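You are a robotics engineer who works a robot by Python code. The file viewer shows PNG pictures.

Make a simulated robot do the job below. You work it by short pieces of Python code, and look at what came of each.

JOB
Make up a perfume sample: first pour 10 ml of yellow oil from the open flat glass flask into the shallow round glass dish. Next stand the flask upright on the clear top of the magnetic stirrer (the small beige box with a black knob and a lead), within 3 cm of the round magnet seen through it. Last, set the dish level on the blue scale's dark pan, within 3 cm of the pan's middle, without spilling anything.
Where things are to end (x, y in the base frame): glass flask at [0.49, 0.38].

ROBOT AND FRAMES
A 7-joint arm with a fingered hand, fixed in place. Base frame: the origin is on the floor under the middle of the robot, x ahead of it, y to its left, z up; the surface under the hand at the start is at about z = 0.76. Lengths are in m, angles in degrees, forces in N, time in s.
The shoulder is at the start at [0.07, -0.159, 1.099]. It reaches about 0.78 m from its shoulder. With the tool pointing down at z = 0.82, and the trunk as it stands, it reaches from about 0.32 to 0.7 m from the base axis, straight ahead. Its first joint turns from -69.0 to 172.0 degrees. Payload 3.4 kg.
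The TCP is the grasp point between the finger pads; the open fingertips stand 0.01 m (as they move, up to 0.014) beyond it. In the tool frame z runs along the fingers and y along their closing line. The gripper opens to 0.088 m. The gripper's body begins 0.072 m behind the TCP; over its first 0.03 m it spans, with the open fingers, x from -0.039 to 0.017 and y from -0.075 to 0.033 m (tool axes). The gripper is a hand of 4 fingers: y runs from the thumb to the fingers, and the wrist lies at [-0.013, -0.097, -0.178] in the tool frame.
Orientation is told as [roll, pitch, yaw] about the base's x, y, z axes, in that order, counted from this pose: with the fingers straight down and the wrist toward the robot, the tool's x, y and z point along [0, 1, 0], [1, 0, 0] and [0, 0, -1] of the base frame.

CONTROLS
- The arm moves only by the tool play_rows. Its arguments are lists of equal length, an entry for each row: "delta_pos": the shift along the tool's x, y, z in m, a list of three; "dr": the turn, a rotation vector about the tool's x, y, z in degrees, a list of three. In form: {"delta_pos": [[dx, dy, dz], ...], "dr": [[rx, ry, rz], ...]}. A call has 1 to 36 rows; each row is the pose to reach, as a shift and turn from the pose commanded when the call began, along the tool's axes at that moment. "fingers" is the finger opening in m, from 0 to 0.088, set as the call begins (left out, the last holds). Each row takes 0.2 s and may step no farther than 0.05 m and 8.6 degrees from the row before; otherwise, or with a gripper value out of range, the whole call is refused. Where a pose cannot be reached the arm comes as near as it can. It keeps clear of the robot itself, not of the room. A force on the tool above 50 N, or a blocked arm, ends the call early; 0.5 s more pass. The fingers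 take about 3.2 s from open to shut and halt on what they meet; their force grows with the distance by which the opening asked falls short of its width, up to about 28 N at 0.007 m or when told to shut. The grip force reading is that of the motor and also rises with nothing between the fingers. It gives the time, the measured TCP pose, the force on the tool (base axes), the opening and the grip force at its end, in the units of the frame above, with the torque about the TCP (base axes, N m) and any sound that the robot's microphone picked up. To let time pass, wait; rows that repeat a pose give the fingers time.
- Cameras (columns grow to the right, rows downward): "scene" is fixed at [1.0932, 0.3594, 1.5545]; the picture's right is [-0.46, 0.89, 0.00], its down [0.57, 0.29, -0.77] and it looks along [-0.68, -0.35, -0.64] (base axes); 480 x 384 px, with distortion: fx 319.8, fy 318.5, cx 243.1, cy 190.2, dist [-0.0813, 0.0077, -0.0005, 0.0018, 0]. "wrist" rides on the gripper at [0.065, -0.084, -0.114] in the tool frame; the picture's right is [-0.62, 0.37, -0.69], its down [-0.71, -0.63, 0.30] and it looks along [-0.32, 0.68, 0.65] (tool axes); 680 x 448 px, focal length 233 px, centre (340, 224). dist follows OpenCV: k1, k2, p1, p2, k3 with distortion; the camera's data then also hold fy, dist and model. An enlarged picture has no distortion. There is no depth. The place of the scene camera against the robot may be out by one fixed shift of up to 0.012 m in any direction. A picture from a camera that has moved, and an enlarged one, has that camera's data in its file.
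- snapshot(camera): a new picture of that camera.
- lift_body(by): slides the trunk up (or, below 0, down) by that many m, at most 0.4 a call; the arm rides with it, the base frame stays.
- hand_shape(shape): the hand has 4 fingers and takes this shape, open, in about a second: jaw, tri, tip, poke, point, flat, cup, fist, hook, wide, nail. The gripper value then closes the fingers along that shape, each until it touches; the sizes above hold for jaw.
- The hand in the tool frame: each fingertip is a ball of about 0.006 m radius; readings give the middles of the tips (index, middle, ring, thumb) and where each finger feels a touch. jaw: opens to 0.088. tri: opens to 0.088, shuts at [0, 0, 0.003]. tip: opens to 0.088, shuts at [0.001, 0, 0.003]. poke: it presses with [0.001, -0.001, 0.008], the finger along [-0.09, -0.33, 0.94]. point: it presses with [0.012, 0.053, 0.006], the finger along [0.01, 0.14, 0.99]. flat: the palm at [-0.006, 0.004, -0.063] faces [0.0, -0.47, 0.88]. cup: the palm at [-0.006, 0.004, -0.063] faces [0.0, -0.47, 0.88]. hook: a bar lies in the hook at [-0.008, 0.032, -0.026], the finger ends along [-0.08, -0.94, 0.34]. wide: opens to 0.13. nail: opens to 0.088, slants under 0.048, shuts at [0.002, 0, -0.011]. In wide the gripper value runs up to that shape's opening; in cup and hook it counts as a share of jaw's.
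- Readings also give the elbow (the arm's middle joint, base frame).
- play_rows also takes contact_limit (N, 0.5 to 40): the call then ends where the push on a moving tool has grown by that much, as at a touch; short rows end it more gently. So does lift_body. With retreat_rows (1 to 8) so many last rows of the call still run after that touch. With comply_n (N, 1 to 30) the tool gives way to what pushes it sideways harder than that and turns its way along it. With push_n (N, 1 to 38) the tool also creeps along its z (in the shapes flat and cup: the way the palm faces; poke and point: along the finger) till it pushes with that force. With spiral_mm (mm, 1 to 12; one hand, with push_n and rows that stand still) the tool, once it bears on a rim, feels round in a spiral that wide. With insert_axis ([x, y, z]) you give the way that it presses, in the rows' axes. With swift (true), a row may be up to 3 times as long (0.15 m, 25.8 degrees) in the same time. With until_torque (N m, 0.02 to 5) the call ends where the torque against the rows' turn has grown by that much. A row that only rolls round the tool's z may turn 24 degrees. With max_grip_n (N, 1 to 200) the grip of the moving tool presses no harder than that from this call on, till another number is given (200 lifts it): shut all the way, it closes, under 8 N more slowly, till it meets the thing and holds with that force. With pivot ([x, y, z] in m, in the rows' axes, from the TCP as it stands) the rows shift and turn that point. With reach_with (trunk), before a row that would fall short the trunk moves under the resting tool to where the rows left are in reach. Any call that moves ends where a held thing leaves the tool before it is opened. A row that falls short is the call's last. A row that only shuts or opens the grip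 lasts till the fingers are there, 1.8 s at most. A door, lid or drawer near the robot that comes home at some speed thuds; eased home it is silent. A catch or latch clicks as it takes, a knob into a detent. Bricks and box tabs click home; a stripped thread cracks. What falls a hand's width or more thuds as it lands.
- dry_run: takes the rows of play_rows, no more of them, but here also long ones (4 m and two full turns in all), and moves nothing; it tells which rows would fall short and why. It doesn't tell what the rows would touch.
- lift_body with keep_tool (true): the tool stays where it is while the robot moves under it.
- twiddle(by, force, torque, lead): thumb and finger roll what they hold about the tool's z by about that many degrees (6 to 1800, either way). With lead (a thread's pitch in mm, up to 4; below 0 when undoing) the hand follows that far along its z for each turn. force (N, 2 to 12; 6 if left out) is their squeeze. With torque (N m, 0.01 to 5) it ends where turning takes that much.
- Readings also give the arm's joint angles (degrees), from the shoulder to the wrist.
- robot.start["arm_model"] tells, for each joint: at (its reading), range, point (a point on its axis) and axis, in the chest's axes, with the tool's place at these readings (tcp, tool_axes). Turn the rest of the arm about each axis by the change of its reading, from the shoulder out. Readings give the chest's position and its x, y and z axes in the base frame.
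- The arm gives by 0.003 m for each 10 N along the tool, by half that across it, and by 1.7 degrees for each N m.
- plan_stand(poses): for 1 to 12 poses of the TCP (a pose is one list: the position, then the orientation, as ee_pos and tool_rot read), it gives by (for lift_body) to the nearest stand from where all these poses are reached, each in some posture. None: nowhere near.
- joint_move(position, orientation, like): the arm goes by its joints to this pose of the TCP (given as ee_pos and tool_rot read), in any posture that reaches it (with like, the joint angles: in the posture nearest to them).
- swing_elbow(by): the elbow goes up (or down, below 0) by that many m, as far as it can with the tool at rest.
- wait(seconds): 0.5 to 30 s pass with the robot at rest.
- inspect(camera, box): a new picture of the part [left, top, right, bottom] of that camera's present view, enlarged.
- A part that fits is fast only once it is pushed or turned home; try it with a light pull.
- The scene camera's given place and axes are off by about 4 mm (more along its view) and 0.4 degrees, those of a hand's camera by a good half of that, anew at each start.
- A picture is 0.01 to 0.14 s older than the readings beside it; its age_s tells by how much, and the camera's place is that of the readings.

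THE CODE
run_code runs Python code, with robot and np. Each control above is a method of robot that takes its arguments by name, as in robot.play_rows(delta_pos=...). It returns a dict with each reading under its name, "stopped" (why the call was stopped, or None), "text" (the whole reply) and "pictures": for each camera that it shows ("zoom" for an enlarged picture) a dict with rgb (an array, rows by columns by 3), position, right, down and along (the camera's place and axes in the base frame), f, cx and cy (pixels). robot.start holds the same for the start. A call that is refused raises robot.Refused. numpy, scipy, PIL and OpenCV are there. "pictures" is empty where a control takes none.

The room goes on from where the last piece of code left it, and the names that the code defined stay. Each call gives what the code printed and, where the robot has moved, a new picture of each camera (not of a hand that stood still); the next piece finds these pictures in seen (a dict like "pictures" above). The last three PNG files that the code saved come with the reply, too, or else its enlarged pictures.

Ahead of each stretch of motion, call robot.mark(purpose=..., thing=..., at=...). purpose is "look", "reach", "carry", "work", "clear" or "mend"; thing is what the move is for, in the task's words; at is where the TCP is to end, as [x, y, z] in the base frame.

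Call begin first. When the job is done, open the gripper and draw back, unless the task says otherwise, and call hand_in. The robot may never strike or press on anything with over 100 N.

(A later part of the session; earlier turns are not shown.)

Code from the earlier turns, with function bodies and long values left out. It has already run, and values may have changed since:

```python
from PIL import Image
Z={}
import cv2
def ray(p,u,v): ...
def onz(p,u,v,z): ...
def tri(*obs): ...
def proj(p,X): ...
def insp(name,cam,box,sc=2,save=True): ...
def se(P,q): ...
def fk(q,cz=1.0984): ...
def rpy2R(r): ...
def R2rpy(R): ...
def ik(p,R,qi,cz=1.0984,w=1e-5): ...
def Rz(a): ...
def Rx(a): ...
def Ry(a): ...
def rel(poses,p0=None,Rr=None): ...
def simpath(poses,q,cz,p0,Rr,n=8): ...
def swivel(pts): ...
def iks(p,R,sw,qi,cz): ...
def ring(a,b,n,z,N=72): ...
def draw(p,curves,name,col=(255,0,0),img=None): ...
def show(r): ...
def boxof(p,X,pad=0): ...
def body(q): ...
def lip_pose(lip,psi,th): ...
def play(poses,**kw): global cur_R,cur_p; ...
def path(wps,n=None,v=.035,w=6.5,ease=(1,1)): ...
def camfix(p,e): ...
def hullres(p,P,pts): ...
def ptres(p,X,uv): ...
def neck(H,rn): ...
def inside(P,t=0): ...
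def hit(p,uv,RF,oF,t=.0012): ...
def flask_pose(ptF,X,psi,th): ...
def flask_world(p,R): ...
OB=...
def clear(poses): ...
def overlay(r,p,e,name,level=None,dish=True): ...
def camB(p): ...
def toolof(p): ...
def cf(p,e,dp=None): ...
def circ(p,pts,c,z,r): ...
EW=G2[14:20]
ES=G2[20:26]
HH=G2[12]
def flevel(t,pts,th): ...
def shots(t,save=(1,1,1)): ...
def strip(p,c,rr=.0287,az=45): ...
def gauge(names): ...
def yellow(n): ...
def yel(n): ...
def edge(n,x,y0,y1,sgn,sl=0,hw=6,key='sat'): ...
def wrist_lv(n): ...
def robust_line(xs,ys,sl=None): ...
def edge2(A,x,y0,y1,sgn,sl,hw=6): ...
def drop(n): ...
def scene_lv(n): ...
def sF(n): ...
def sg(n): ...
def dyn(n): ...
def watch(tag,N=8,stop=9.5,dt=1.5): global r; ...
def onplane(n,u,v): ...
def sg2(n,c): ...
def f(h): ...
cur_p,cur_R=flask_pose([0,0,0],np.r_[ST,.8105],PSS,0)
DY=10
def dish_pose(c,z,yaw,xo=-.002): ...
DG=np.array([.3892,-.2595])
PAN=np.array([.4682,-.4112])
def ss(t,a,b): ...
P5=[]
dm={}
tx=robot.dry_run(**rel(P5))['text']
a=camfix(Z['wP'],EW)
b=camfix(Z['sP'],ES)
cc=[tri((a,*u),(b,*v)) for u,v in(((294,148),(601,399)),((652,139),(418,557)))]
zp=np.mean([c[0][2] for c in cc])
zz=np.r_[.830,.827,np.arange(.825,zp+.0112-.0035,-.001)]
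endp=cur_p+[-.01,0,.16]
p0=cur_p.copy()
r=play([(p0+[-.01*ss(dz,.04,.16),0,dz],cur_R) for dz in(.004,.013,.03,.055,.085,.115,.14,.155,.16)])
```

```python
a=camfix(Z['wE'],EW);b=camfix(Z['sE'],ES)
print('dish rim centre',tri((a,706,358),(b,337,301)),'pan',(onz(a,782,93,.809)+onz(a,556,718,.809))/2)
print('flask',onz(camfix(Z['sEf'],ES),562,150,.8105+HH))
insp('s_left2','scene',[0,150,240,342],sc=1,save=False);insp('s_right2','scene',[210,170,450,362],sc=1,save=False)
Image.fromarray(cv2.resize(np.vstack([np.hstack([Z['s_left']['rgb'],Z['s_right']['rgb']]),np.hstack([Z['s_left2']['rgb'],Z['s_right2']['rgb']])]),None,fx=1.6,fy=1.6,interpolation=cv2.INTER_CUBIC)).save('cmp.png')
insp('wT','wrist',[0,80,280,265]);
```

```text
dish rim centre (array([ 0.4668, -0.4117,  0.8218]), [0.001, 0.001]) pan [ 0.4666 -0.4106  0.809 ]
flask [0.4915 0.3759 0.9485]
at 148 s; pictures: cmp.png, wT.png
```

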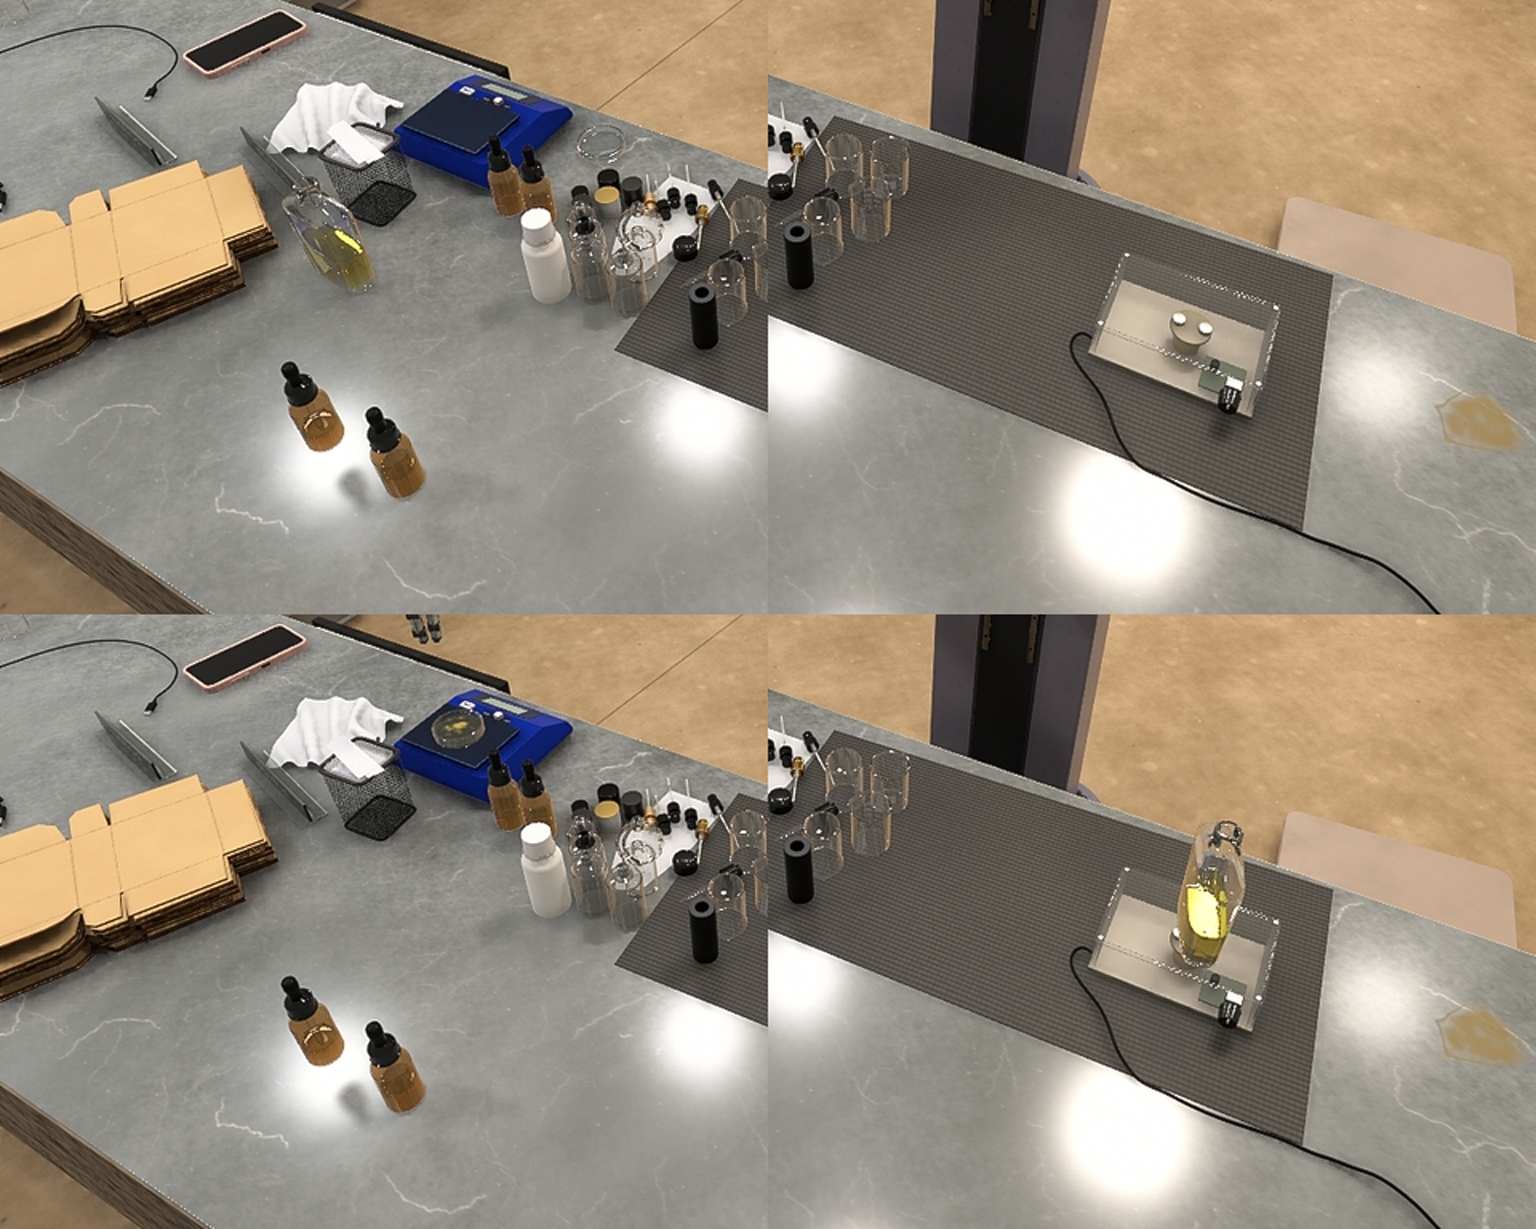

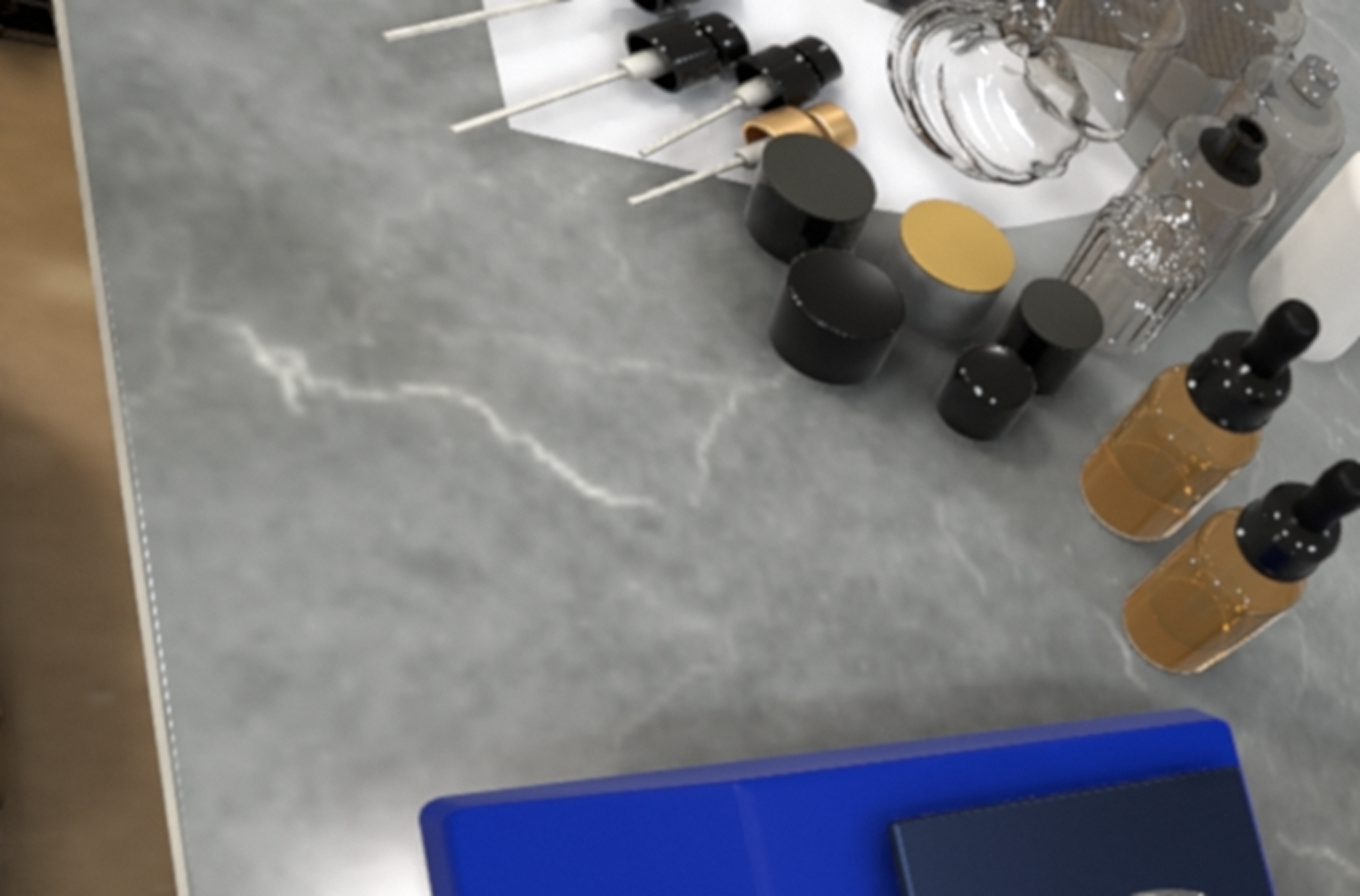

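Request:
hand_in()

```text
Handed in.
```

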